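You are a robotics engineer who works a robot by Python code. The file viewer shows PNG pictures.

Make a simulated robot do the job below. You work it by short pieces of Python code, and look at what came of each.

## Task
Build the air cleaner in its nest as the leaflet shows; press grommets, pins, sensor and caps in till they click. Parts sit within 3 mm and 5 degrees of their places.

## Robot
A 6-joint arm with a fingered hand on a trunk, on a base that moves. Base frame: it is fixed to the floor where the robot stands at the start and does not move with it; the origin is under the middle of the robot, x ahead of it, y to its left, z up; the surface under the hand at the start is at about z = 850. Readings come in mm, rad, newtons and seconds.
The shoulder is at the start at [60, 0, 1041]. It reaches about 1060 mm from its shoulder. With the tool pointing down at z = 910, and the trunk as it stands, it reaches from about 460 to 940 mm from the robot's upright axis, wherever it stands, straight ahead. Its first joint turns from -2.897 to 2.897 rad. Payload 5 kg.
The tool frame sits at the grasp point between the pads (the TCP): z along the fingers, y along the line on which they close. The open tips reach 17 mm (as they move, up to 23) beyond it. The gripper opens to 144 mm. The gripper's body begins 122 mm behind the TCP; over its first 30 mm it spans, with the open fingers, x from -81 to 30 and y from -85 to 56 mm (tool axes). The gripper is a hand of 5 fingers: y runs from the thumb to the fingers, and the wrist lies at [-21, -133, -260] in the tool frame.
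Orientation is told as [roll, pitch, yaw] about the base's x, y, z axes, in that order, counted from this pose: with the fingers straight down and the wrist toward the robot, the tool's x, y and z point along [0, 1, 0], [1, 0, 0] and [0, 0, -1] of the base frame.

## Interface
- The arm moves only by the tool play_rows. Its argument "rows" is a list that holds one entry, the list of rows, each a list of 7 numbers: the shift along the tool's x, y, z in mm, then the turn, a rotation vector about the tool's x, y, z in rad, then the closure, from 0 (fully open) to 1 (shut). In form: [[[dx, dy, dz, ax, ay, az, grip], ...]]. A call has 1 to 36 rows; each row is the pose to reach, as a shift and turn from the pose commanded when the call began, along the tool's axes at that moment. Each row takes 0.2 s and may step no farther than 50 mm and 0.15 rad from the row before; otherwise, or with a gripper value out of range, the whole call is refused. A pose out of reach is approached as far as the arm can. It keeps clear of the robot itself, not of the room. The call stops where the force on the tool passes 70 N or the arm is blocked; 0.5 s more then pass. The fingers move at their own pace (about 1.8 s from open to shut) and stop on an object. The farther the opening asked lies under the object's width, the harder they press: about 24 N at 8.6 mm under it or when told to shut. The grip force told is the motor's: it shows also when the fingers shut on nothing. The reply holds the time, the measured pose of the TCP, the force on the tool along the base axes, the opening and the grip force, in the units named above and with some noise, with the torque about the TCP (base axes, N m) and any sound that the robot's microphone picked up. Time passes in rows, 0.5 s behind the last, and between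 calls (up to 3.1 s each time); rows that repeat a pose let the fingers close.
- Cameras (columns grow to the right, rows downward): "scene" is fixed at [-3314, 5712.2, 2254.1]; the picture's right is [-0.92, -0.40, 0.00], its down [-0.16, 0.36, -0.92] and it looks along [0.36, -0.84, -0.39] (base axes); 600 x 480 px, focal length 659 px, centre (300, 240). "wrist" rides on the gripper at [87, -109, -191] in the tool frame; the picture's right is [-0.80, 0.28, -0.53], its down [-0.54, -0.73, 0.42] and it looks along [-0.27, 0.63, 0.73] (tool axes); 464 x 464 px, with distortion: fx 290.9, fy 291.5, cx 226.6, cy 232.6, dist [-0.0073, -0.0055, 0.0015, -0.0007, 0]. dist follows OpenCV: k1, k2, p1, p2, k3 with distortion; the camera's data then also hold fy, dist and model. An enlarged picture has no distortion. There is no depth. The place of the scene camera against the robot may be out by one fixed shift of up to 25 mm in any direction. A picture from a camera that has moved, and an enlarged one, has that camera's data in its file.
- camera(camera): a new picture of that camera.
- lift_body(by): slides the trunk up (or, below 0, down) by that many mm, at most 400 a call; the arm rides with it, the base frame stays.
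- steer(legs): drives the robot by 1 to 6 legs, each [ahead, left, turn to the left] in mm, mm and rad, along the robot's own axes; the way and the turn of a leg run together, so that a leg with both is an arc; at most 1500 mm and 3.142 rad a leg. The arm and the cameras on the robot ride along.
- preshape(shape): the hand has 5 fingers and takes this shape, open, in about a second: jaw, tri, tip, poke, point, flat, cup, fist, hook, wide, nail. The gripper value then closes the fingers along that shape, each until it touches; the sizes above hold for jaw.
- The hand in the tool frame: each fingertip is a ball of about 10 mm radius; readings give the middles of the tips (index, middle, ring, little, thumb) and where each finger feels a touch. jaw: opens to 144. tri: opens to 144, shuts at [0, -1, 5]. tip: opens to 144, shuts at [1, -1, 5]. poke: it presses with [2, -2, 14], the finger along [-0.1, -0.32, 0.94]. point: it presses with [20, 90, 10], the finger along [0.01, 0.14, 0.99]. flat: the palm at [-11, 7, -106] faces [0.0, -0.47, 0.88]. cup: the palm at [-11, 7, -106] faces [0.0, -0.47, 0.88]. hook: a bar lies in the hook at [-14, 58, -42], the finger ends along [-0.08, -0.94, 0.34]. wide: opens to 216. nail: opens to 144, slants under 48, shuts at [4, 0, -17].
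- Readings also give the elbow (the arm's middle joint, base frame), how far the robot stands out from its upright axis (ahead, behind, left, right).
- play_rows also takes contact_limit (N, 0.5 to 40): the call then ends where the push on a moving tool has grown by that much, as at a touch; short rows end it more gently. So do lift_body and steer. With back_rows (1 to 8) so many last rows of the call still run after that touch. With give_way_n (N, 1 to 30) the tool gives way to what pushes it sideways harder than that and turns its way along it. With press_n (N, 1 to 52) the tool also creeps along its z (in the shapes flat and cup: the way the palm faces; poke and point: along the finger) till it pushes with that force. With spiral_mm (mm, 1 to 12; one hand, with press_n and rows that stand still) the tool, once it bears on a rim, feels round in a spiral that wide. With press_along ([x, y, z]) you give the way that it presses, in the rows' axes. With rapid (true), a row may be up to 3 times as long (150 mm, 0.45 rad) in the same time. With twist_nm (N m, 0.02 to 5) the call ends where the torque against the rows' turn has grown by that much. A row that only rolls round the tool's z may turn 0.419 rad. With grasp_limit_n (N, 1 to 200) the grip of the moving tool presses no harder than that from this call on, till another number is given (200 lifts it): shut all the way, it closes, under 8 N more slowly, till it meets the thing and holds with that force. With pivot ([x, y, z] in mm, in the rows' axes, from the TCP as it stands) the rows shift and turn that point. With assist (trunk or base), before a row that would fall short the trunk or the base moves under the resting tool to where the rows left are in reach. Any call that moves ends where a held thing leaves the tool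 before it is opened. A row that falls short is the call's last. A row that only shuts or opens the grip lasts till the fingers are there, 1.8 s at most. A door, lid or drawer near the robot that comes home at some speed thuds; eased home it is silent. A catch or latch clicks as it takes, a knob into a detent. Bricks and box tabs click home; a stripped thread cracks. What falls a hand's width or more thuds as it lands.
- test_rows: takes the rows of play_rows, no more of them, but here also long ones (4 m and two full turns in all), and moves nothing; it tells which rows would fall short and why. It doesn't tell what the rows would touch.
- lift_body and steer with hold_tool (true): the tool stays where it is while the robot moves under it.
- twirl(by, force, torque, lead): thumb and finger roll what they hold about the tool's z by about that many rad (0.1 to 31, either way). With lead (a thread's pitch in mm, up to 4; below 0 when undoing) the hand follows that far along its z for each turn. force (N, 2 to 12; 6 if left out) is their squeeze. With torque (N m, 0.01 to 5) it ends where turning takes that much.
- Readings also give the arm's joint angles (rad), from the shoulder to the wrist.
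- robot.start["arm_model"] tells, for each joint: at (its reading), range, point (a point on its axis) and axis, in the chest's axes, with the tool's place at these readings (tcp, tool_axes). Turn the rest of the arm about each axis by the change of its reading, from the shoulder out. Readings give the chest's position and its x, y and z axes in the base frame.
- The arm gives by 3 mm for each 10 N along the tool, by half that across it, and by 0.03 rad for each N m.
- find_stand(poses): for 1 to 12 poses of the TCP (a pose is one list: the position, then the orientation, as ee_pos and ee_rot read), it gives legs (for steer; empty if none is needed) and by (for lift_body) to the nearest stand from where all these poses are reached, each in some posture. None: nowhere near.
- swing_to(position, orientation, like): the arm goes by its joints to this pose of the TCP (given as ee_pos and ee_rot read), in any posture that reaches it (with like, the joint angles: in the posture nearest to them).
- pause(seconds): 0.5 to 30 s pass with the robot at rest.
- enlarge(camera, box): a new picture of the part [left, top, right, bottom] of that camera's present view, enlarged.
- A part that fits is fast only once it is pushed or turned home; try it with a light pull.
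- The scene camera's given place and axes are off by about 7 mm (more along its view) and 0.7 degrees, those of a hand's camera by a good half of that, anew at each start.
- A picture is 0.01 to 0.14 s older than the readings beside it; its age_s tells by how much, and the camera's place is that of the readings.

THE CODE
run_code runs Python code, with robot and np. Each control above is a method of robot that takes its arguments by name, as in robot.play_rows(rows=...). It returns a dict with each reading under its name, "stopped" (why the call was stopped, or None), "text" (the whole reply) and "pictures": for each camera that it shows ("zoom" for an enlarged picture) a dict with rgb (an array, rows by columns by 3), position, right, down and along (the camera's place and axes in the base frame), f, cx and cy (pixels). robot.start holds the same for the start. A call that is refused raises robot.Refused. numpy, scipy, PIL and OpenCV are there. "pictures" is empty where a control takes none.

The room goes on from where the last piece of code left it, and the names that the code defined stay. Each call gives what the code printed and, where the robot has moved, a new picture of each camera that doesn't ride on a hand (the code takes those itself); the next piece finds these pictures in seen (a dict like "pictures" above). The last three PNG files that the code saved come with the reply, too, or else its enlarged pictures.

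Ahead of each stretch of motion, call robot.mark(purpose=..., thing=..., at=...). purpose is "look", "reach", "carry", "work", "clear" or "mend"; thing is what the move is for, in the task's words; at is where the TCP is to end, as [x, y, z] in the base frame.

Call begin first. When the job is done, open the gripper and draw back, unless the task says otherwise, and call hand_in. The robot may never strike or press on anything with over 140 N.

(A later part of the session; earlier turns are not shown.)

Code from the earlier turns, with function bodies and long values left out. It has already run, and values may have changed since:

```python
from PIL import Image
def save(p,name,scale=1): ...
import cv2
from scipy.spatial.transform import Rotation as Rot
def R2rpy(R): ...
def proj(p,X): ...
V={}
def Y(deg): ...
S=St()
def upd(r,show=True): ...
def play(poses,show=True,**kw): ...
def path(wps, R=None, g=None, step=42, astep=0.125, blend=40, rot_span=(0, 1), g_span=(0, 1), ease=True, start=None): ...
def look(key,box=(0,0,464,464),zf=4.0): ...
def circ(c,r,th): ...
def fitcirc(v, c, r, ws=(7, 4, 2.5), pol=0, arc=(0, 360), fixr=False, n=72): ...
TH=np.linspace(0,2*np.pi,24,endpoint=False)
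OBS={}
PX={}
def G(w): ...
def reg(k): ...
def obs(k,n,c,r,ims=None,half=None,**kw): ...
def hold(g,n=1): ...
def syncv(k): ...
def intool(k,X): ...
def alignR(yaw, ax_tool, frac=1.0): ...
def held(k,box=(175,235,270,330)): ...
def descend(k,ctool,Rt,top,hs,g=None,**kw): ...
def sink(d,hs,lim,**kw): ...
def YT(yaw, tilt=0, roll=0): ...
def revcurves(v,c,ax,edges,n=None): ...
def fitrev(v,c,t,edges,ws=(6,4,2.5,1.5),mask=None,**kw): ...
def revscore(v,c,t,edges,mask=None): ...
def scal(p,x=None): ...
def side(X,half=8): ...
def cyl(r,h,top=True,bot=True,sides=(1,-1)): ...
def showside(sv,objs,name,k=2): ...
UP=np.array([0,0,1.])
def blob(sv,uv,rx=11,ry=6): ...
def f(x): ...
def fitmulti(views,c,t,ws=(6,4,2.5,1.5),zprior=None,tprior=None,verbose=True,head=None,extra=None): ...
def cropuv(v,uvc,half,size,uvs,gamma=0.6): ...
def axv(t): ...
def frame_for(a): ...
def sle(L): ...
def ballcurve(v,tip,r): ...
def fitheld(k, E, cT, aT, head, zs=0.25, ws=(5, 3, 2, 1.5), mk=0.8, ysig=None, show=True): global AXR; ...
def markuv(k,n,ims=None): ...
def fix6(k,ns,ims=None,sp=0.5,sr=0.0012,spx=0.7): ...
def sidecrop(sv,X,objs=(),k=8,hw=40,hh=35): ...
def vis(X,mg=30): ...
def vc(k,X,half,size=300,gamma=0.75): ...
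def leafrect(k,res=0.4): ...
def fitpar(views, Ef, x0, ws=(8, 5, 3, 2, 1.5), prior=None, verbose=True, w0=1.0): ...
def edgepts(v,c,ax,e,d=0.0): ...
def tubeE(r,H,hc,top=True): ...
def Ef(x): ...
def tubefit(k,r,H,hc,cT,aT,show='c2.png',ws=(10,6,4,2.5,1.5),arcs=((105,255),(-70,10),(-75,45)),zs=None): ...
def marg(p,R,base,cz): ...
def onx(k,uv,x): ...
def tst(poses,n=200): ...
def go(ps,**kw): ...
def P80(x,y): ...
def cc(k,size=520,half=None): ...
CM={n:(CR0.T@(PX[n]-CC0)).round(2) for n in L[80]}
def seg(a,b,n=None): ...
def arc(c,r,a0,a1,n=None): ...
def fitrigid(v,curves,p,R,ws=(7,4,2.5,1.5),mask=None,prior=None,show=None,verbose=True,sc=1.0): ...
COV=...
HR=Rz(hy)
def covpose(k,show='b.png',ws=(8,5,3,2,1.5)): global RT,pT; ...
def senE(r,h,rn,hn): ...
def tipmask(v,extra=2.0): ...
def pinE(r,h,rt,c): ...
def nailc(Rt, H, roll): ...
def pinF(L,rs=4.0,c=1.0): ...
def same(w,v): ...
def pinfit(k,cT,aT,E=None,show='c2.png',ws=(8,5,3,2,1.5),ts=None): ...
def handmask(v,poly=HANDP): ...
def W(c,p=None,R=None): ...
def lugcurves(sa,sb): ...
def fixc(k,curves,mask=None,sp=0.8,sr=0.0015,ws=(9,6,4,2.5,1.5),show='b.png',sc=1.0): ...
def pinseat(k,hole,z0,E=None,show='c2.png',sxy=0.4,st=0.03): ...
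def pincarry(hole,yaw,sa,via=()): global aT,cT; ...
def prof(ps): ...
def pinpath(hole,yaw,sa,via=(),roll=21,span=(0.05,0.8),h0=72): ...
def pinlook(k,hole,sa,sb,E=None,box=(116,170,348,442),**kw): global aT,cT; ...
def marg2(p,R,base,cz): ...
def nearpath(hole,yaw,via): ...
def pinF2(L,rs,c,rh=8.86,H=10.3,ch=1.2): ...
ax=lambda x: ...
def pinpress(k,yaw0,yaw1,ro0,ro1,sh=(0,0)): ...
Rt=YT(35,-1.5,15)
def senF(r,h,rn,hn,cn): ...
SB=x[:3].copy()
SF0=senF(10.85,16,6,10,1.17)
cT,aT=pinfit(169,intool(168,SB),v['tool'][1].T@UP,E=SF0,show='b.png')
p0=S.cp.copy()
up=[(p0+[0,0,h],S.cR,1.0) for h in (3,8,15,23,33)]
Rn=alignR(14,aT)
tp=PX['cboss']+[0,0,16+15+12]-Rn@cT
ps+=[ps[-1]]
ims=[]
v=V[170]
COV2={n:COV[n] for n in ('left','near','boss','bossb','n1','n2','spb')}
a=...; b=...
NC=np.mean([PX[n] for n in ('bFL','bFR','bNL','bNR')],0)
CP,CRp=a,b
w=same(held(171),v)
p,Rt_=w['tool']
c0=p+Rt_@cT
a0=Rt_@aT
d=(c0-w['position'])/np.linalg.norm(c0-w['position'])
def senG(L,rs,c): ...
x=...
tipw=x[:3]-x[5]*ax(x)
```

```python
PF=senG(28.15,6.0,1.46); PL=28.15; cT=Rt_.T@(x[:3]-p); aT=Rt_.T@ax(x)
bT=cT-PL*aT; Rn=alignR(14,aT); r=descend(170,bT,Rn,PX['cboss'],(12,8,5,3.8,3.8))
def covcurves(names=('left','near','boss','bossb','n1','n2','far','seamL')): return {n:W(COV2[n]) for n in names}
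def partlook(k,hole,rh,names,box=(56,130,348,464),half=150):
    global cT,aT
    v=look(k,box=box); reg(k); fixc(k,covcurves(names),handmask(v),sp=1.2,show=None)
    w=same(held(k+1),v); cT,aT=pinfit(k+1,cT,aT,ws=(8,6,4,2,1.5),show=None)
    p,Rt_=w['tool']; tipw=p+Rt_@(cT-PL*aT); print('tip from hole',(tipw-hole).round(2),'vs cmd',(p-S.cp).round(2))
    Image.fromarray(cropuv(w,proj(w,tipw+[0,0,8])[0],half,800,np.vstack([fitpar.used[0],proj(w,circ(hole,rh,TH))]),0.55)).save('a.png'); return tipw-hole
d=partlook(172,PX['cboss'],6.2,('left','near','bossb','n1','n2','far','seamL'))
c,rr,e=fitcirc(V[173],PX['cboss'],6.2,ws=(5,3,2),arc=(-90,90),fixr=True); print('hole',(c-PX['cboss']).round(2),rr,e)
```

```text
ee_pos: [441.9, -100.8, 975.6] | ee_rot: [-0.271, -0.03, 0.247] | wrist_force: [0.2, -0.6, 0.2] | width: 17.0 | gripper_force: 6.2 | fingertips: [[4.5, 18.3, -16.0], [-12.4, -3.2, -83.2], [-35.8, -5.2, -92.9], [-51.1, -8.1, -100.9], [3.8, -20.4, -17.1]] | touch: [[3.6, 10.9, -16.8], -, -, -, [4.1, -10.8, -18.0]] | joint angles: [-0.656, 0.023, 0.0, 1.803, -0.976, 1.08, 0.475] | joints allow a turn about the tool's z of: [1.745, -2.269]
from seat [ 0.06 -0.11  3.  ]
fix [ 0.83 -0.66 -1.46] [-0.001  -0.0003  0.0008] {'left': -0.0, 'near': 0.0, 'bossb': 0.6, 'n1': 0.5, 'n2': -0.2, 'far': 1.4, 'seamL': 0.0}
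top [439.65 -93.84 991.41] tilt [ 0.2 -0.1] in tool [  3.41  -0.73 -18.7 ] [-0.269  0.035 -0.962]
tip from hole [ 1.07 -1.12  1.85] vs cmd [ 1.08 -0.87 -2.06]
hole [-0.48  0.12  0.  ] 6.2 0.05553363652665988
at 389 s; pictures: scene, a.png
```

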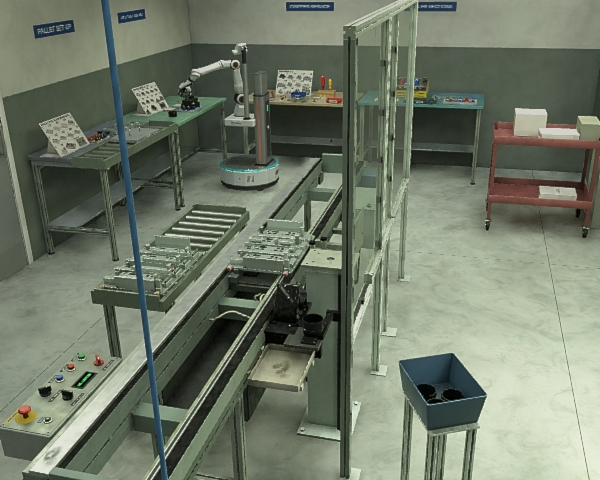

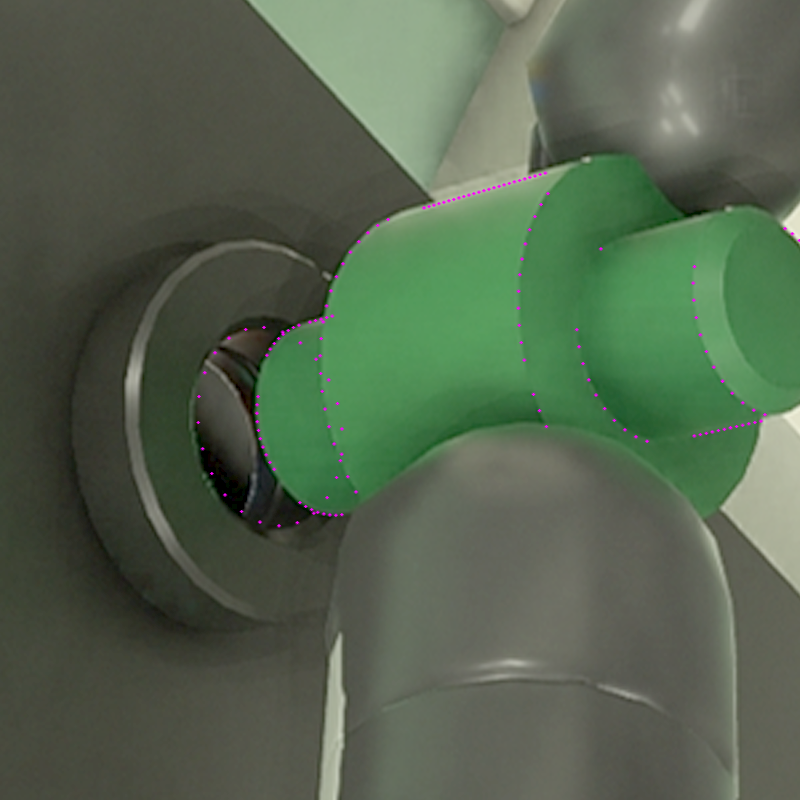

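```python
for n in ('SN','SF'): PX[n]=fitcirc(V[170],PX[n],2.68,ws=(10,6,3,2),pol=1)[0]
v=V[172]; fix6(172,['t1','t2','t3','u1','u2','SF','SN'],None,sp=1.2,sr=0.0015); fix6(172,['t1','t2','t3','u1','u2','SF','SN','bFL'],None,sp=1.2,sr=0.0015)
a,b=fitrigid(v,{n:COV2[n] for n in COV2 if n!='boss'},CP,CRp,ws=(6,4,2.5,1.5),mask=handmask(v),prior=lambda y:np.r_[(y[2])/0.15,y[3:5]/0.0007]); print(a-CP)
w=same(V[173],v); cT,aT=pinfit(173,cT,aT,ws=(4,2,1.5),show=None)
p,Rt_=w['tool']; tipw=p+Rt_@(cT-PL*aT); print('tip from hole',(tipw-PX['cboss']).round(2),'vs cmd',(p-S.cp).round(2))
# the boss's outer rim, compared between the two close pictures
for k in (171,173): print(k,fitcirc(V[k],PX['cboss']+[0,0,0.4],11.7,ws=(8,4,2),arc=(-100,60),fixr=True)[0]-PX['cboss'], fitcirc(V[k],PX['cboss'],6.2,ws=(5,3,2),arc=(-80,80),fixr=True)[0]-PX['cboss'])
```

```text
fix [ 0.3  -0.07  0.  ] [0.0002 0.0005 0.0012] px [[0.1, 0.0], [-0.0, -0.0], [0.1, 0.0], [0.0, -0.2], [-0.7, -0.0], [0.1, 0.1], [0.1, 0.1]]
fix [ 0.31 -0.08 -0.02] [0.0002 0.0004 0.0012] px [[0.0, -0.0], [-0.1, -0.0], [0.1, 0.0], [-0.0, -0.2], [-0.7, -0.0], [0.0, 0.1], [0.1, 0.1], [0.3, -0.0]]
pose [ 424.28 -151.02  917.03] [0.05 0.02 7.88] sd [0.05 0.05 0.07] [0.02 0.04 0.02]
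   res {'left': -0.1, 'near': -0.0, 'bossb': -0.4, 'n1': 0.8, 'n2': 0.6, 'spb': 0.3, 'far': -0.1, 'right': 0.0, 'seamL': 0.4}
[-0.04796449  0.16161737  0.08865265]
top [439.18 -93.31 992.81] tilt [ 0.2 -0.1] in tool [  3.39  -0.7  -18.65] [-0.269  0.035 -0.962]
tip from hole [ 0.58 -0.55  3.26] vs cmd [ 0.56 -0.29 -0.63]
171 [-0.14871651  0.25656359  0.4       ] [ 0.14874067 -0.15562035  0.        ]
173 [-0.1375714   0.27764604  0.4       ] [ 0.12019805 -0.04747632  0.        ]
at 389 s; pictures: none, as the robot has not moved
```

```python
robot.mark(purpose='carry',thing='sensor',at=(S.cp+[-0.55,0.55,-14.3]).round(1).tolist())
r=sink(np.array([0.55,-0.55,0]),(0.6,1.5,2.6,3.8,5,6.5,8,9.5,11,12.5,14,15),3)
v=look(174,box=(56,130,348,464)); reg(174)
w=held(175)
save(v,'b.png') if False else None
Image.fromarray(v['rgb']).resize((800,int(800*v['rgb'].shape[0]/v['rgb'].shape[1]))).save('a.png')
Image.fromarray(w['rgb']).save('b.png')
```

```text
ee_pos: [440.5, -100.2, 962.8] | ee_rot: [-0.271, -0.03, 0.247] | wrist_force: [-0.4, 1.1, 0.3] | width: 17.6 | gripper_force: 6.2 | fingertips: [[4.0, 18.3, -16.5], [-12.4, -3.2, -83.2], [-35.8, -5.2, -92.9], [-51.1, -8.1, -100.9], [3.8, -20.4, -17.1]] | touch: [[4.0, 10.9, -16.1], -, -, -, [4.7, -11.0, -18.0]] | joint angles: [-0.66, 0.028, 0.0, 1.829, -0.984, 1.052, 0.513] | joints allow a turn about the tool's z of: [1.745, -2.269] | heard: snap | stopped in row 12: the force on the tool changed by as much as was asked; the commanded pose now lies on the row's line, as far along as the tool got
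sank [ -0.79  -0.06 -13.6 ]
at 393 s; pictures: scene, a.png, b.png
```

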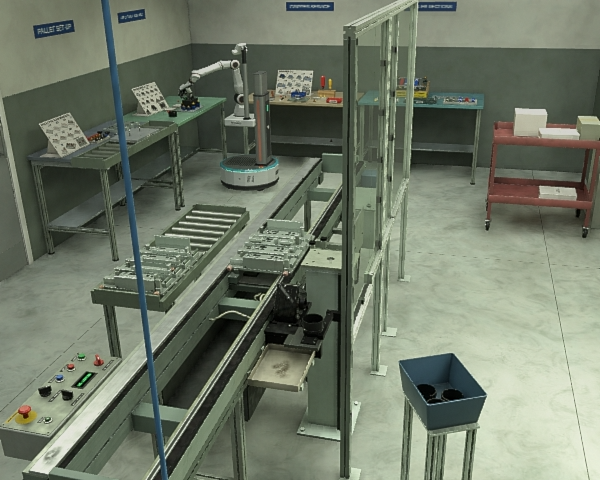

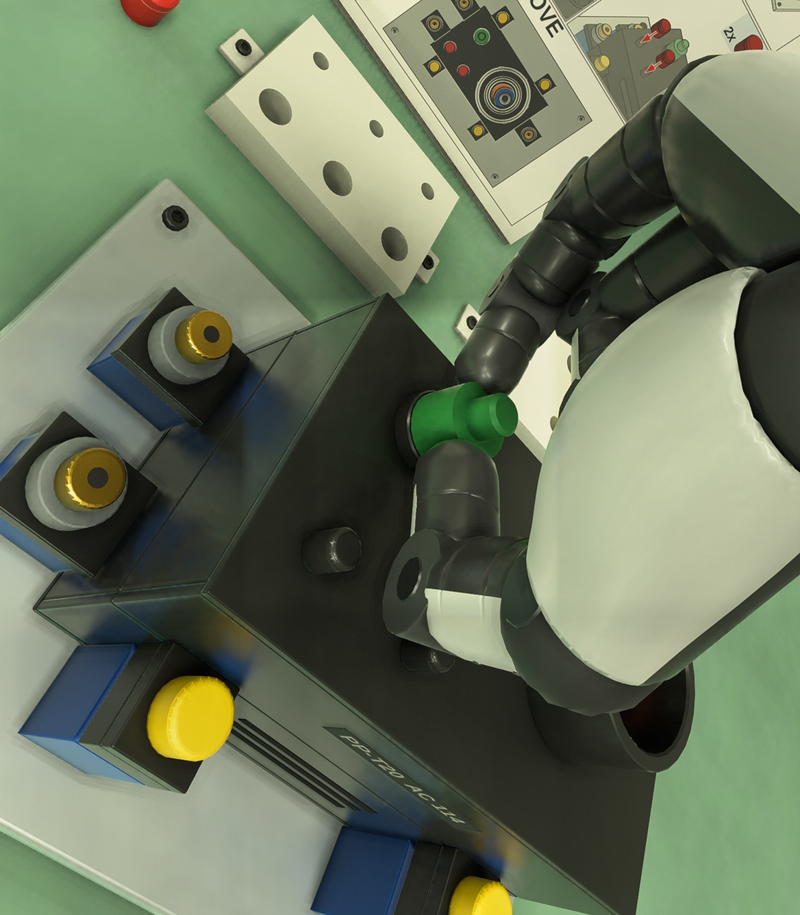

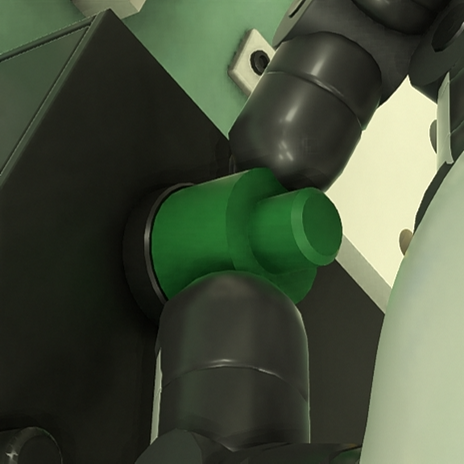

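```python
v=V[174]
fixc(174,covcurves(list(COV.keys())[:0]) ,handmask(v)) if False else None
print(list(COV.keys()) if isinstance(COV,dict) else type(COV)); print(PF)
print({k:np.round(x,1).tolist() for k,x in PX.items()})
```

```text
['far', 'left', 'near', 'boss', 'bossb', 'n1', 'n2', 'hole', 'lugo', 'lugr', 'spb', 'holeR']
[('C', 10.85, 0, -75, 75, 30), ('C', 10.85, 0, 225, 265, 10), ('C', 10.85, -16, -80, 80, 30), ('L', 10.85, -1, -14, -1), ('C', 6, 0, -70, 70, 16), ('C', 6, 8.83, -70, 70, 16), ('C', 4.83, 10, 120, 240, 16), ('L', 6, 2, 7, -1), ('L', 6, 2, 7, 1), ('C', 6.0, -26.689999999999998, -85, -50, 8), ('C', 6.0, -26.689999999999998, 50, 85, 8), ('C', 4.54, -28.15, -30, 30, 10), ('L', 6.0, -23, -26, -1)]
{'bFL': [487.2, -4.1, 864.2], 'bFR': [524.8, -275.6, 864.3], 'bNR': [362.3, -298.3, 864.3], 'g1': [564.0, 9.6, 874.5], 'g2': [569.9, -32.0, 874.5], 'g3': [575.6, -73.7, 874.5], 's1': [608.7, 15.9, 874.4], 's2': [614.5, -25.8, 874.4], 's3': [620.3, -67.4, 874.4], 'p1': [633.4, -162.4, 879.0], 'p2': [588.9, -168.6, 879.0], 'p3': [594.7, -210.2, 879.0], 'p4': [600.5, -251.9, 879.0], 'sen': [639.2, -204.0, 893.8], 'boss': [799.5, -270.2, 906.9], 'spig': [893.1, -282.6, 929.1], 'lugNR': [803.9, -355.3, 862.7], 'hNR0': [548.4, -656.1, 899.8], 'hFL0': [649.8, -514.6, 899.2], 'hNL0': [525.7, -538.4, 900.0], 'fF0': [604.7, -471.4, 879.2], 'fN0': [551.7, -481.6, 879.2], 'postL0': [595.0, -543.9, 862.1], 'bNL': [324.5, -26.8, 864.3], 'hFL': [480.0, -83.1, 910.8], 'hNL': [354.9, -100.2, 911.2], 'fF': [437.0, -37.1, 891.4], 'fN': [383.8, -44.5, 891.5], 'trayc': [624.2, 35.6, 865.7], 'hNR': [371.0, -219.3, 911.0], 'hFR': [496.0, -202.1, 911.0], 'fR': [440.4, -260.8, 891.6], 'postL': [419.7, -109.5, 878.9], 'postR': [431.0, -192.9, 878.4], 'gF': [437.1, -37.1, 899.4], 't1':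 [564.7, 9.8, 865.5], 't2': [570.7, -31.9, 865.4], 't3': [576.4, -73.7, 865.6], 'gN': [383.7, -44.5, 899.4], 'gR': [440.4, -260.8, 899.6], 'GN': [383.5, -44.5, 900.5], 'GF': [437.2, -37.1, 900.5], 'u1': [608.9, 16.1, 866.0], 'GFs': [437.2, -37.1, 900.5], 'u2': [616.9, -25.7, 863.9], 'GR': [440.7, -261.0, 900.5], 'in1': [441.2, -566.9, 924.3], 'in2': [952.3, -455.5, 924.3], 'orR': [839.0, -655.9, 926.7], 'redR': [753.9, -432.9, 868.2], 'redL': [549.6, 73.3, 867.5], 'orL': [530.7, 264.9, 925.8], 'cFL': [478.7, -82.9, 916.9], 'cFR': [495.1, -202.1, 916.9], 'cNL': [353.6, -100.2, 916.9], 'cNR': [369.9, -219.5, 917.0], 'cboss': [438.5, -92.7, 961.4], 'cspig': [429.1, -186.8, 983.6], 'n1': [387.8, -85.2, 968.2], 'n2': [390.5, -125.3, 968.2], 'SN': [382.0, -44.6, 908.8], 'SF': [436.3, -37.3, 908.5], 'cFL0': [792.0, -229.8, 861.7], 'cFR0': [911.8, -217.4, 861.7], 'cNL0': [805.1, -355.5, 861.7], 'cNR0': [924.9, -343.2, 861.7], 'cboss0': [800.5, -270.3, 906.2], 'cspig0': [894.4, -282.8, 928.4], 'n10': [791.8, -320.2, 912.0], 'n20': [831.8, -319.1, 912.0], 'q3': [594.5, -210.0, 868.7], 'q4': [600.3, -251.1, 868.7]}
at 393 s; pictures: none, as the robot has not moved
```

```python
v=V[174]; ims=[]
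fix6(174,['t1','t2','t3','u1','SF','SN'],ims,sp=0.8)
w=same(V[175],v)
E=[('C',10.85,0,-75,75,30),('C',10.85,-16,-80,80,30),('L',10.85,-1,-14,-1),('C',6,8.83,-70,70,16),('C',4.83,10,120,240,16),('L',6,2,7,-1),('L',6,2,7,1)]
c2,a2=pinfit(175,cT+S.R.T@np.array([0,0,0.5]),aT,E,show='b.png')
p,Rt_=w['tool']; print(p,S.p)
print(w['position'])
def showm(v,names):
    im=(255*(v['rgb']/255.)**0.5).astype(np.uint8).copy()
    for n in names:
        for q in proj(v,W(COV2[n])[0])-0.5: cv2.circle(im,(int(q[0]*16),int(q[1]*16)),13,(255,0,255),-1,cv2.LINE_AA,4)
    return im
print(COV2.keys())
im=showm(v,['left','near','boss','bossb','n1','n2'])
Image.fromarray(im[550:1050,350:850]).resize((1000,1000),Image.BICUBIC).save('a.png')
```

```text
fix [-0.48  0.4  -0.05] [ 0.0003 -0.0001  0.0005] px [[0.1, 0.0], [-0.2, 0.0], [-0.1, -0.0], [0.1, -0.3], [-0.1, 0.1], [0.1, 0.1]]
top [437.73 -92.03 979.46] tilt [-0.1 -0.2] in tool [  3.57  -0.69 -18.91] [-0.27   0.028 -0.962]
[440.99945893 -99.97676454 962.22110819] [ 440.5 -100.2  962.8]
[ 293.87963048    2.73858634 1122.68333169]
dict_keys(['left', 'near', 'boss', 'bossb', 'n1', 'n2', 'spb', 'far', 'right', 'seamL'])
at 393 s; pictures: b.png, a.png
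```

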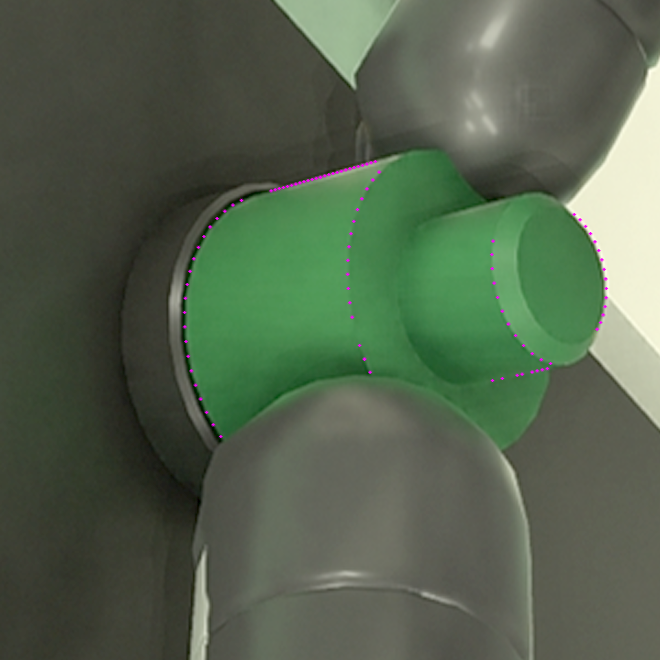

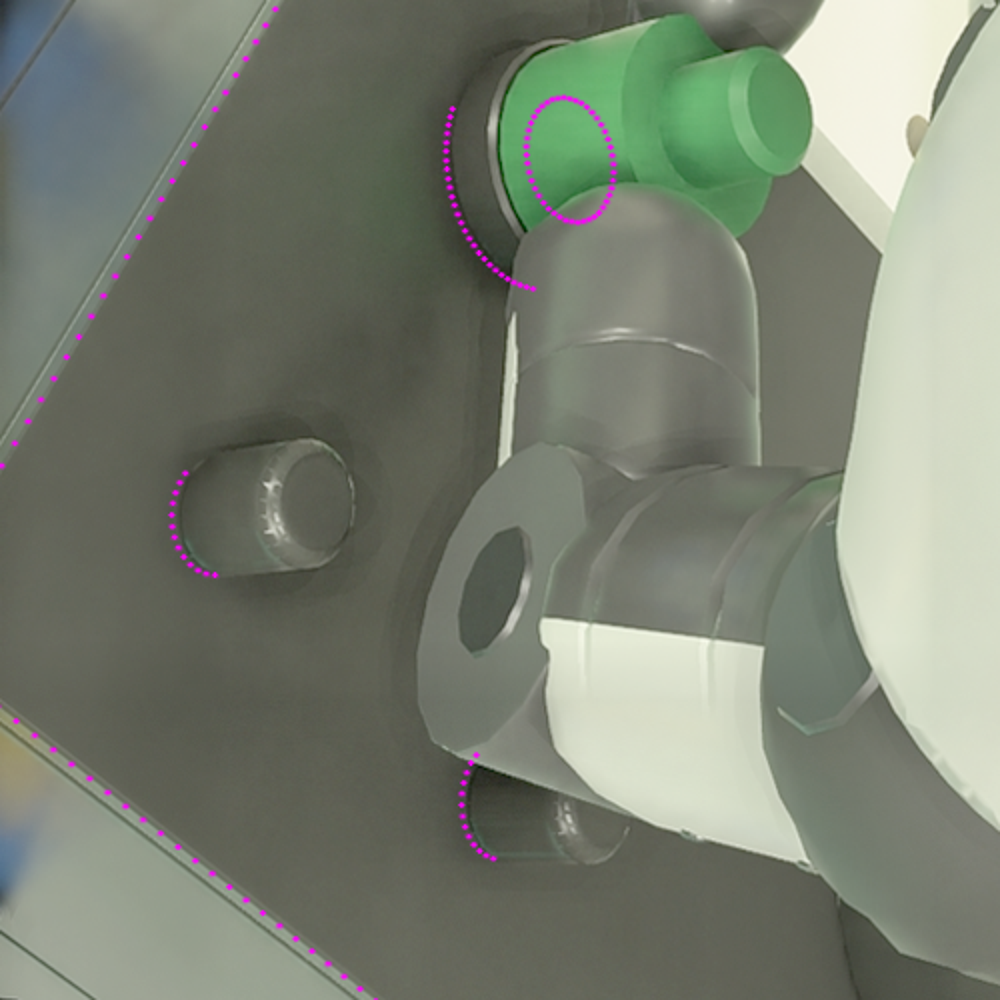

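```python
robot.mark(purpose='work',thing='sensor',at=(S.cp+[0,0,-1]).round(1).tolist())
p0=S.cp.copy()
r=play([(p0+[0,0,-h],S.cR,1.0) for h in (0.8,1.6,2.4,3.2,4.0)],contact_limit=8,grasp_limit_n=14)
print(S.p-p0)
v=look(176,box=(56,130,348,464)); reg(176); fix6(176,['t1','t2','t3','u1','SF','SN'],None,sp=0.8)
w=same(held(177),v)
c2,a2=pinfit(177,c2,a2,E,show='b.png')
```

```text
ee_pos: [440.6, -100.4, 959.8] | ee_rot: [-0.268, -0.033, 0.249] | wrist_force: [0.2, -0.1, 4.8] | width: 17.7 | gripper_force: 13.8 | fingertips: [[4.1, 18.3, -16.9], [-12.5, -4.0, -82.9], [-34.9, -5.9, -92.2], [-51.1, -8.1, -100.9], [3.4, -18.7, -18.5]] | touch: [[4.3, 11.1, -17.4], -, -, -, [4.7, -11.4, -18.9]] | joint angles: [-0.66, 0.028, 0.0, 1.834, -0.984, 1.044, 0.52] | joints allow a turn about the tool's z of: [1.745, -2.269]
[ 0.1 -0.2 -3. ]
fix [-0.2   0.31  0.15] [0.0001 0.0002 0.0006] px [[-0.1, 0.0], [-0.2, 0.1], [0.1, 0.0], [-0.1, -0.3], [0.1, -0.1], [0.0, 0.1]]
top [438.42 -92.6  978.33] tilt [-0.1 -0.5] in tool [  3.12  -0.37 -19.33] [-0.272  0.03  -0.962]
at 394 s; pictures: scene, b.png
```

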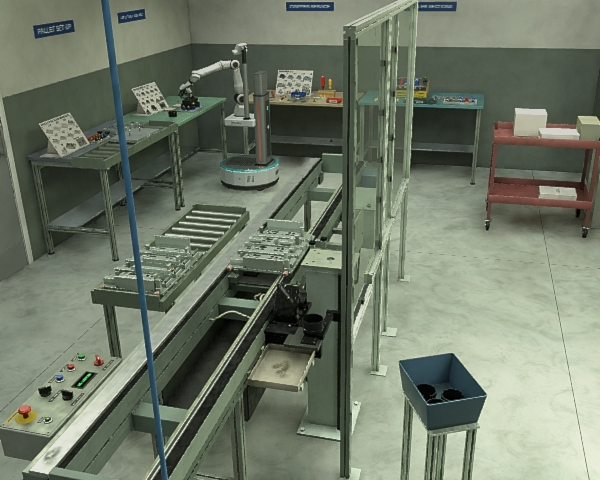

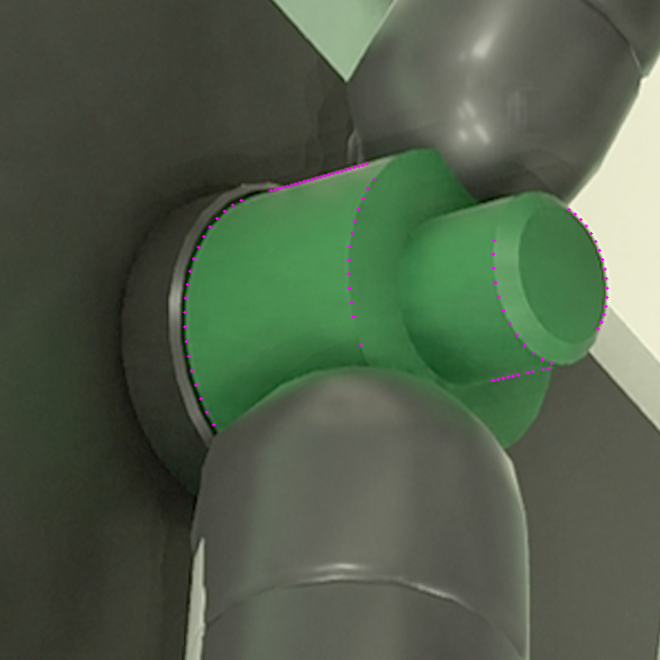

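```python
def seenin(X,minf=1000,mrg=25):
    out=[]
    for k,v in V.items():
        try:
            uv=proj(v,np.array(X,float))[0]; h,w_=v['rgb'].shape[:2]; d=np.array(X)-v['position']
            if d@np.array(v['along'])>0 and mrg<uv[0]<w_-mrg and mrg<uv[1]<h-mrg:
                px=v['rgb'][int(uv[1]),int(uv[0])].astype(int)
                out.append((k,round(v['f']/np.linalg.norm(d),2),px.tolist(),round(np.degrees(np.arcsin(-d[2]/np.linalg.norm(d))))))
        except Exception as e: pass
    return out
for n in ('redR','redL'):
    o=[x for x in seenin(PX[n]) if x[2][0]>1.6*x[2][1]]; o.sort(key=lambda x:-x[1]); print(n,o[:14])
    ims=[cropuv(V[k],proj(V[k],PX[n]-[0,0,8])[0],22*s,300,None,0.7) for k,s,_,_ in o[:6]]
    Image.fromarray(np.vstack([np.hstack(ims[:3]),np.hstack(ims[3:6])])).save(n+'.png')
```

```text
redR [(80, np.float64(2.92), [142, 36, 24], 56), (2, np.float64(2.72), [208, 55, 38], 47), (102, np.float64(2.59), [198, 52, 35], 32), (74, np.float64(2.4), [200, 52, 36], 36), (87, np.float64(2.21), [164, 41, 27], 43), (89, np.float64(1.97), [192, 51, 34], 26), (88, np.float64(1.82), [195, 51, 35], 34), (1, np.float64(1.73), [192, 52, 35], 30)]
Traceback (most recent call last):
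  File "code236", line 13, in <module>
    ims=[cropuv(V[k],proj(V[k],PX[n]-[0,0,8])[0],22*s,300,None,0.7) for k,s,_,_ in o[:6]]
         ~~~~~~^^^^^^^^^^^^^^^^^^^^^^^^^^^^^^^^^^^^^^^^^^^^^^^^^^^^
  File "code72", line 34, in cropuv
    for q in (uvs-uvc)*k+size/2-0.5: cv2.circle(im,(int(q[0]*16),int(q[1]*16)),16,(255,0,255),-1,cv2.LINE_AA,4)
              ~~~^~~~
TypeError: unsupported operand type(s) for -: 'NoneType' and 'float'
at 394 s; pictures: none, as the robot has not moved
```

```python
for n in ('redR','redL'):
    o=[x for x in seenin(PX[n]) if x[2][0]>1.6*x[2][1]]; o.sort(key=lambda x:-x[1]); print(n,o[:14])
    ims=[cropuv(V[k],proj(V[k],PX[n]-[0,0,8])[0],22*s,300,np.zeros((0,2)),0.7) for k,s,_,_ in o[:6]]
    Image.fromarray(np.vstack([np.hstack(ims[:3]),np.hstack(ims[3:6])])).save(n+'.png')
import glob,os
print([f for f in glob.glob('*.png')])
```

```text
redR [(80, np.float64(2.92), [142, 36, 24], 56), (2, np.float64(2.72), [208, 55, 38], 47), (102, np.float64(2.59), [198, 52, 35], 32), (74, np.float64(2.4), [200, 52, 36], 36), (87, np.float64(2.21), [164, 41, 27], 43), (89, np.float64(1.97), [192, 51, 34], 26), (88, np.float64(1.82), [195, 51, 35], 34), (1, np.float64(1.73), [192, 52, 35], 30)]
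redL [(31, np.float64(5.23), [206, 56, 39], 64), (9, np.float64(4.94), [218, 60, 42], 53), (7, np.float64(4.57), [188, 51, 36], 66), (5, np.float64(3.24), [220, 62, 44], 38), (6, np.float64(3.12), [217, 61, 43], 54), (4, np.float64(2.99), [210, 57, 39], 44), (170, np.float64(2.99), [217, 59, 41], 46), (35, np.float64(2.89), [230, 65, 45], 38), (83, np.float64(2.73), [215, 59, 41], 50), (0, np.float64(2.0), [208, 55, 40], 49)]
['za.png', 's3.png', 'sA.png', 'a.png', 'v0.png', 'v1.png', 'o0.png', 'c2.png', 'c.png', 'sc.png', 'sB.png', 'z0.png', 'v2.png', 'z3.png', 'z1.png', 'v.png', 'o1.png', 'w0.png', 'sc2.png', 'redR.png', 'z2.png', 'redL.png', 'o.png', 'zc.png', 'zb.png', 'b.png']
at 394 s; pictures: redR.png, redL.png
```

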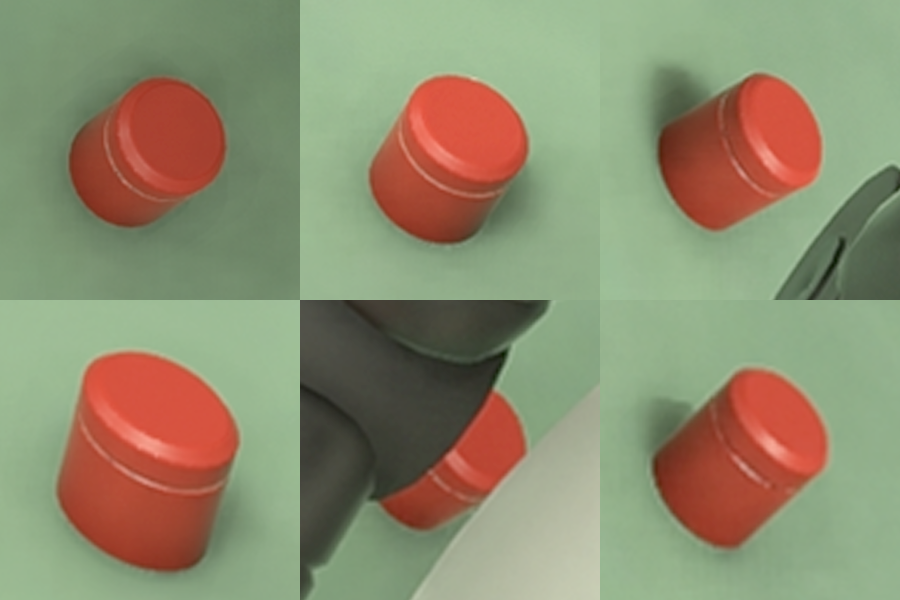

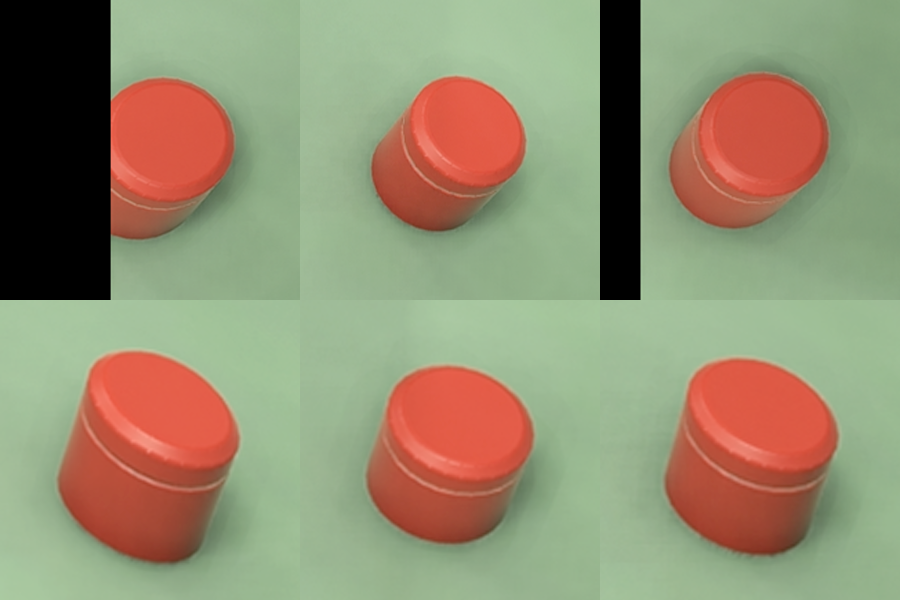

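```python
def capE(r,c,H):
    return [('C',r-c,0,130,230,20),('C',r,-H,-80,80,30),('L',r,-5.5,-15,-1),('L',r,-5.5,-15,1),('C',r,-c,95,125,6),('C',r,-c,235,265,6)]
ims=[]
for n,ks in (('redL',(9,7,5,6,4,170,35,83)),('redR',(80,2,102,74))):
  for k in ks:
    v=V[k]
    x=fitpar([(v,None)],lambda x:[([x[0],x[1],850+x[4]],[0,0,1],capE(*x[2:]))],[PX[n][0],PX[n][1],8.9,1.6,17.8],ws=(8,5,3,2,1.5),prior=lambda y:[(y[3]-1.6)/0.5],verbose=False)
    print(n,k,x.round(2)); s=v['f']/np.linalg.norm(PX[n]-v['position'])
    ims.append(cropuv(v,proj(v,PX[n]-[0,0,8])[0],17*s,250,fitpar.used[0],0.8))
Image.fromarray(np.vstack([np.hstack(ims[i:i+4]) for i in (0,4,8)])).save('a.png')
```

```text
redL 9 [549.65  73.13   8.66   1.05  17.96]
redL 7 [549.93  73.3    8.85   0.58  17.19]
redL 5 [549.58  73.15   8.76   1.53  17.85]
redL 6 [549.63  73.17   8.69   1.16  18.11]
redL 4 [549.77  73.03   8.68   1.42  17.93]
redL 170 [549.61  73.27   8.75   1.35  17.77]
redL 35 [549.66  73.22   8.78   1.59  17.73]
redL 83 [549.79  73.21   8.69   1.25  17.96]
redR 80 [ 754.38 -433.28    8.72    1.16   18.18]
redR 2 [ 753.93 -433.41    8.62    1.4    18.11]
redR 102 [ 754.33 -433.01    8.69    1.57   17.82]
redR 74 [ 754.01 -432.99    8.74    1.58   17.81]
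at 394 s; pictures: a.png
```

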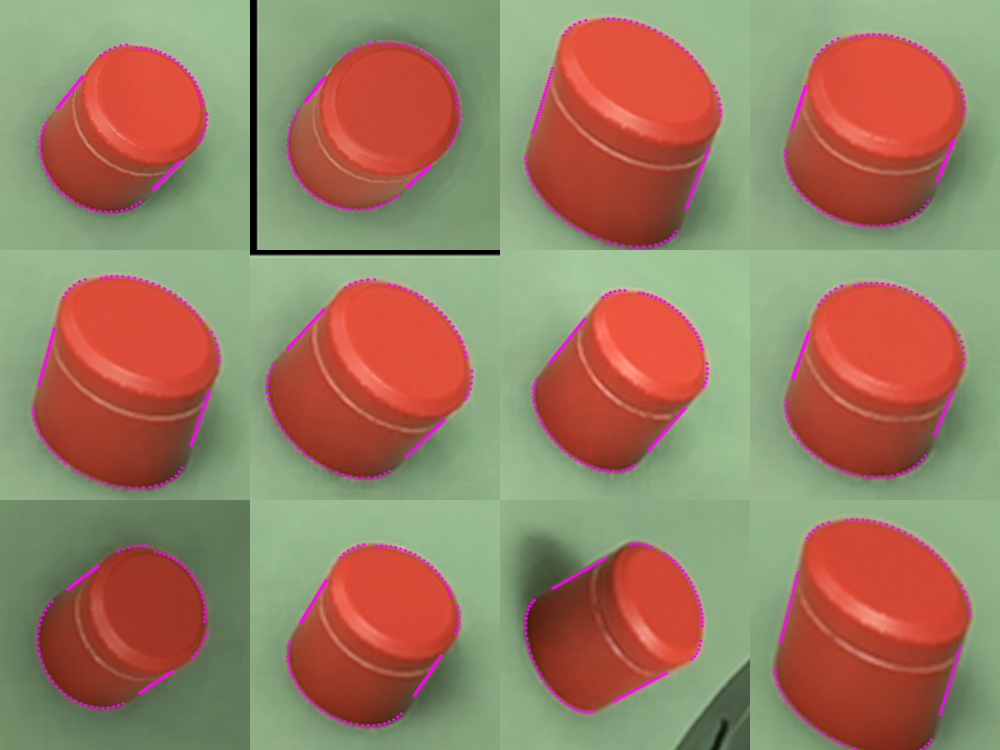

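```python
PX['redL']=np.array([549.66,73.2,867.9]); PX['redR']=np.array([754.15,-433.15,867.9])
cB2=np.array([3.9,-0.8,-16.6]); RcR=YT(-7,-1.5,17)
tR=PX['redR']+[0,0,-4]-RcR@cB2; print(tR)
p0=S.p.copy(); R0=S.cR
a=[(p0+[0,0,0.3],R0,G(30)),(p0+[0,0,2],R0,G(32)),(p0+[0,0,12],R0,G(32))]
b=path([p0+[5,0,58],[600,-265,1018],tR+[-12,12,75],tR+[0,0,26]],RcR,G(30),start=a[-1],rot_span=(0.1,0.8),blend=60)
ps=a+b; print(len(ps)); print(np.array([p for p,_,_ in ps]).round(0)); print(prof(ps)[[0,5,10,-1]]); print(tst(ps,400))
```

```text
[ 754.33001249 -441.81167381  849.19105706]
19
[[ 441. -100.  960.]
 [ 441. -100.  962.]
 [ 441. -100.  972.]
 [ 443. -100.  991.]
 [ 459. -115. 1018.]
 [ 485. -143. 1018.]
 [ 512. -171. 1018.]
 [ 538. -199. 1018.]
 [ 564. -227. 1018.]
 [ 590. -255. 1014.]
 [ 615. -283. 1006.]
 [ 639. -310.  992.]
 [ 662. -337.  977.]
 [ 685. -364.  962.]
 [ 708. -390.  947.]
 [ 731. -417.  931.]
 [ 748. -435.  902.]
 [ 753. -440.  882.]
 [ 754. -442.  875.]]
[[-0.66  0.03  1.83 -0.99  1.05  0.52  0.  ]
 [-0.54  0.04  1.68 -0.92  1.13  0.31  0.  ]
 [-0.21  0.23  1.48 -0.83  1.05  0.17  0.  ]
 [ 0.07  0.65  1.2  -0.76  0.84  0.17  0.  ]]
every row is in reach
at 394 s; pictures: scene
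```

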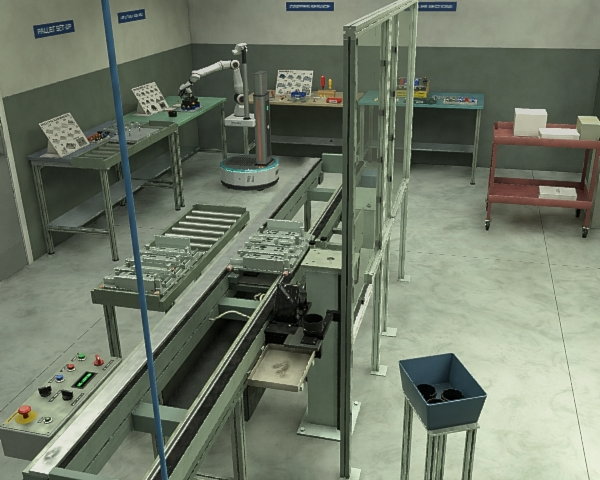

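```python
robot.mark(purpose='reach',thing='red cap',at=tR.round(1).tolist())
r=go(ps)
CAP=capE(8.72,1.5,17.9)
def capsee(k,n,box=(130,200,330,400)):
    v=look(k,box=box); reg(k)
    x=fitpar([(v,tipmask(v,1.5))],lambda x:[([x[0],x[1],867.9],[0,0,1],CAP)],PX[n][:2],ws=(20,12,8,5,3,2,1.5),verbose=False)
    c=np.r_[x,867.9]; print('cap seen',c.round(2),'off',(c-PX[n]).round(2),'in tool',intool(k,c),'tool',v['tool'][0].round(2))
    Image.fromarray(cropuv(v,proj(v,c+[0,0,5])[0],330,800,fitpar.used[0],0.8)).save('a.png'); return c
cR_=capsee(178,'redR')
```

```text
ee_pos: [754.6, -443.4, 873.7] | ee_rot: [-0.294, -0.026, -0.115] | wrist_force: [0.2, 0.6, 0.3] | width: 32.4 | gripper_force: 0.1 | fingertips: [[3.8, 26.2, -16.1], [-12.4, -5.0, -67.5], [-35.3, -10.0, -77.5], [-50.6, -11.2, -88.2], [3.1, -27.2, -17.7]] | joint angles: [0.072, 0.644, 0.0, 1.199, -0.75, 0.834, 0.162] | joints allow a turn about the tool's z of: [1.222, -1.047]
19 rows; off [ 0.3 -1.6 -1.5]
cap seen [ 752.46 -434.39  867.9 ] off [-1.69 -1.24  0.  ] in tool [10.43 -2.48  2.93] tool [ 754.92 -442.63  874.93]
at 399 s; pictures: scene, a.png
```

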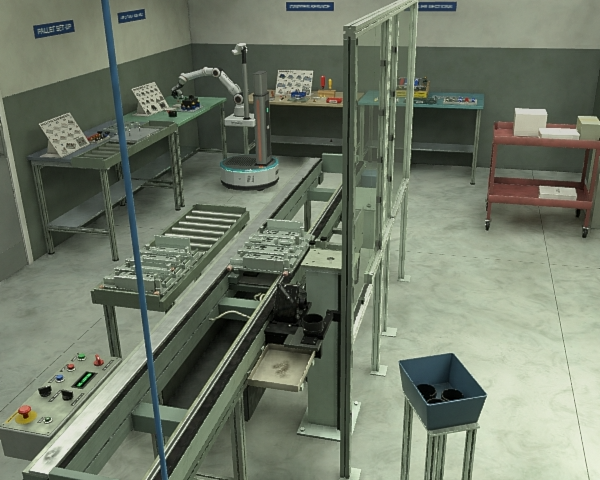

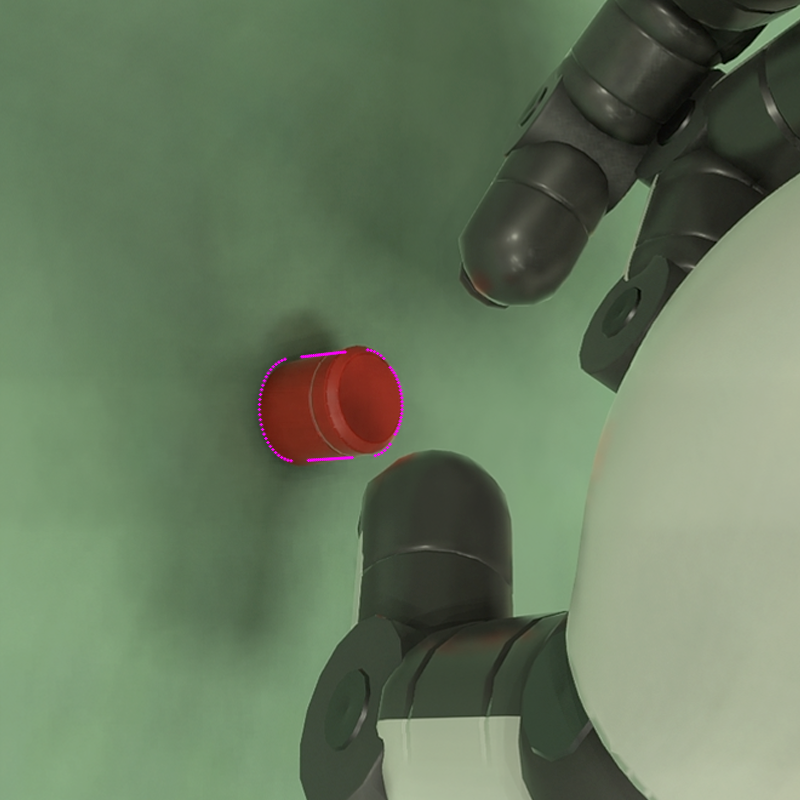

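```python
r=descend(178,cB2,RcR,cR_+[-0.4,0.4,-3.3],(20,14,9,5,2,0.5,0),contact_limit=3)
if not r['stopped']:
    r=play(hold(1.0,1),grasp_limit_n=6)
    w=held(179); Image.fromarray(w['rgb']).resize((800,800),Image.BICUBIC).save('a.png'); print(w['tool'][0])
```

```text
ee_pos: [752.3, -439.0, 850.7] | ee_rot: [-0.166, -0.019, -0.236] | wrist_force: [0.1, -0.1, 0.5] | width: 32.4 | gripper_force: 0.1 | fingertips: [[3.8, 26.2, -16.1], [-12.4, -5.0, -67.5], [-35.3, -10.0, -77.5], [-50.6, -11.2, -88.2], [3.1, -27.2, -17.7]] | joint angles: [0.089, 0.66, 0.0, 1.222, -0.693, 0.81, 0.298] | joints allow a turn about the tool's z of: [1.047, -1.222]
from seat [0.06 3.65 0.81]
ee_pos: [752.2, -439.1, 850.5] | ee_rot: [-0.166, -0.019, -0.238] | wrist_force: [-1.1, 0.9, 0.0] | mean force: [-0.03, -0.14, 0.26] | width: 11.4 | gripper_force: 5.9 | fingertips: [[5.0, 14.3, -15.2], [-12.5, -4.9, -74.8], [-35.0, -10.2, -84.6], [-51.1, -9.4, -94.0], [3.0, -19.7, -17.5]] | touch: [[5.4, 7.1, -15.3], -, -, -, [3.4, -11.3, -16.8]] | joint angles: [0.089, 0.66, 0.0, 1.222, -0.693, 0.81, 0.298] | joints allow a turn about the tool's z of: [1.047, -1.222]
[ 752.70732701 -439.47327165  850.22566325]
at 402 s; pictures: scene, a.png
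```

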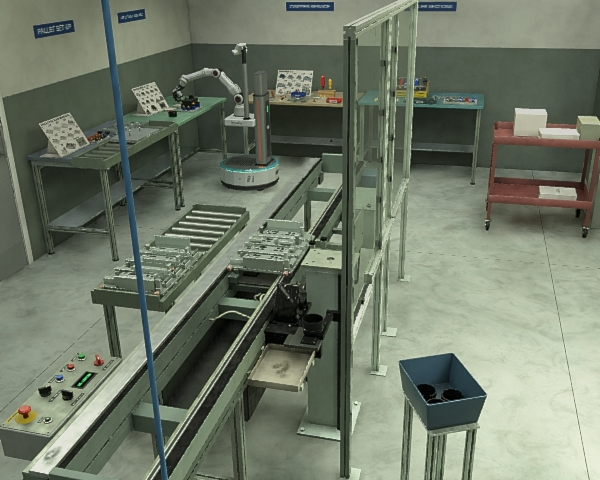

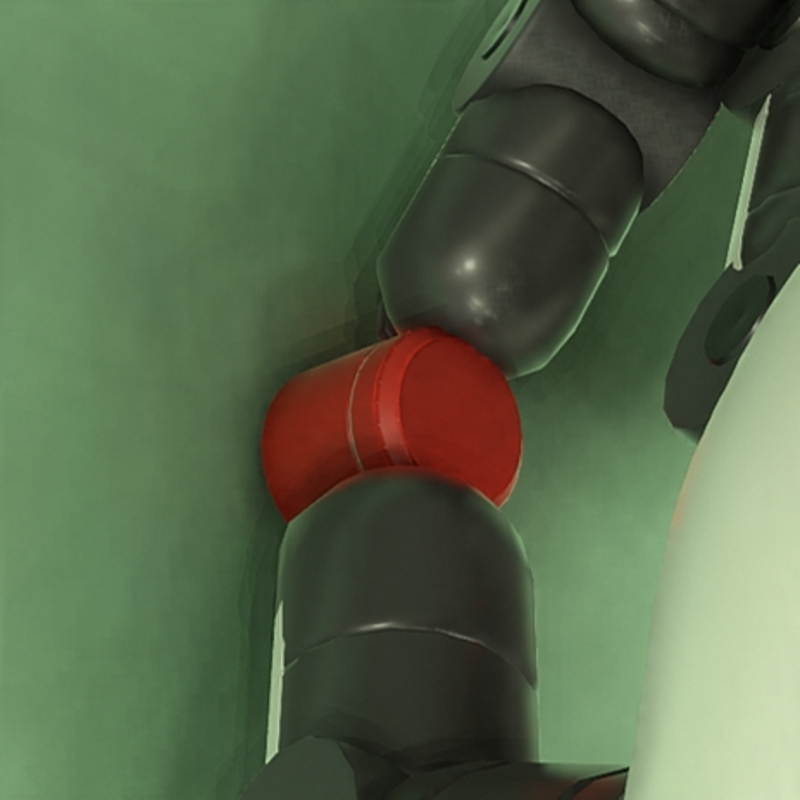

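```python
R0=np.array([[0,1,0],[1,0,0],[0,0,-1.]]).T
upd(S.r,False); S.log.pop()
reg(178); reg(179); syncv(179); print(S.cp,R2rpy(S.cR),S.r['ee_rot'])
v=V[178]
x=fitpar([(v,tipmask(v,1.5))],lambda x:[([x[0],x[1],867.9],[0,0,1],CAP)],PX['redR'][:2],ws=(20,12,8,5,3,2,1.5)); 
CAPH=[('C',7.22,0,130,230,20),('C',8.72,-17.9,-80,80,30),('L',8.72,-5.5,-15,-1),('L',8.72,-5.5,-15,1),('C',8.72,-1.5,235,265,6),('C',8.72,-1.5,95,125,6)]
w=V[179]; p,Rt_=w['tool']
cT=Rt_.T@(np.r_[x,867.9]-p); aT=Rt_.T@UP; print(cT,aT)
cT,aT=pinfit(179,cT,aT,CAPH,show='a.png',ws=(20,12,8,5,3,2,1.5))
```

```text
[ 752.70732701 -439.47327165  850.22566325] [-0.16652755 -0.01920226 -0.23760639] [-0.166, -0.019, -0.238]
par [ 754.69 -433.08] med 0.26
[  3.66157978   0.75786197 -18.52626771] [-0.16572838  0.01920108 -0.98598449]
top [ 753.13 -433.13  867.11] tilt [ 2.4 -2.4] in tool [  3.38  -0.76 -17.71] [-0.196  0.07  -0.978]
at 402 s; pictures: a.png
```

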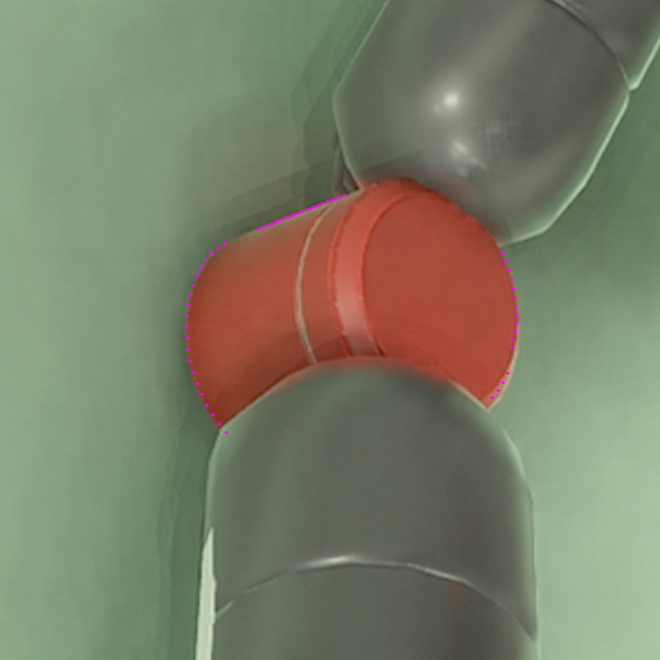

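```python
RcR=YT(-9,-3,17); cB2=np.array([4.0,-1.2,-16.4]); Xc=np.array([752.2,-432.1,863.7])
robot.mark(purpose='mend',thing='red cap',at=(Xc-RcR@cB2).round(1).tolist())
Ra_=S.cR.copy(); B0=S.cp+Ra_@cB2; rv_=Rot.from_matrix(RcR@Ra_.T).as_rotvec(); print(B0,np.degrees(np.linalg.norm(rv_)))
ps=[(S.cp.copy(),Ra_,G(24))]
for f_,fz in ((0.35,0),(0.7,0.3),(0.93,0.7),(1,1)):
    Ri=Rot.from_rotvec(rv_*f_).as_matrix()@Ra_; Bi=B0+(Xc-B0)*[f_,f_,fz]; ps.append((Bi-Ri@cB2,Ri,G(24)))
r=play(ps,contact_limit=3); print((S.p+S.R@cB2-Xc).round(2))
v=look(180,box=(150,215,300,365)); reg(180)
x=fitpar([(v,tipmask(v,1.0))],lambda x:[([x[0],x[1],867.9],[0,0,1],CAPH)],Xc[:2],ws=(20,12,8,5,3,2,1.5)); c=np.r_[x,867.9]
print(intool(180,c),intool(180,c-[0,0,4]),(v['tool'][0]+v['tool'][1]@cB2).round(2))
Image.fromarray(cropuv(v,proj(v,c)[0],220,800,fitpar.used[0],0.8)).save('a.png')
```

```text
[ 752.82015666 -432.64486753  865.70985411] 9.29256826028473
ee_pos: [753.0, -439.4, 849.3] | ee_rot: [-0.291, -0.052, -0.145] | wrist_force: [0.1, -0.3, -0.3] | width: 24.6 | gripper_force: 0.1 | fingertips: [[2.8, 22.7, -16.1], [-13.7, -5.1, -67.0], [-35.0, -9.9, -77.9], [-51.3, -11.6, -87.3], [3.3, -23.2, -18.0]] | joint angles: [0.059, 0.646, 0.0, 1.269, -0.829, 0.766, 0.321] | joints allow a turn about the tool's z of: [1.222, -1.222]
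[0.1  1.43 0.08]
par [ 752.68 -431.65] med 0.23
[  1.64  -0.79 -19.99] [  2.78  -1.   -16.16] [ 752.66 -430.4   863.77]
at 404 s; pictures: scene, a.png
```

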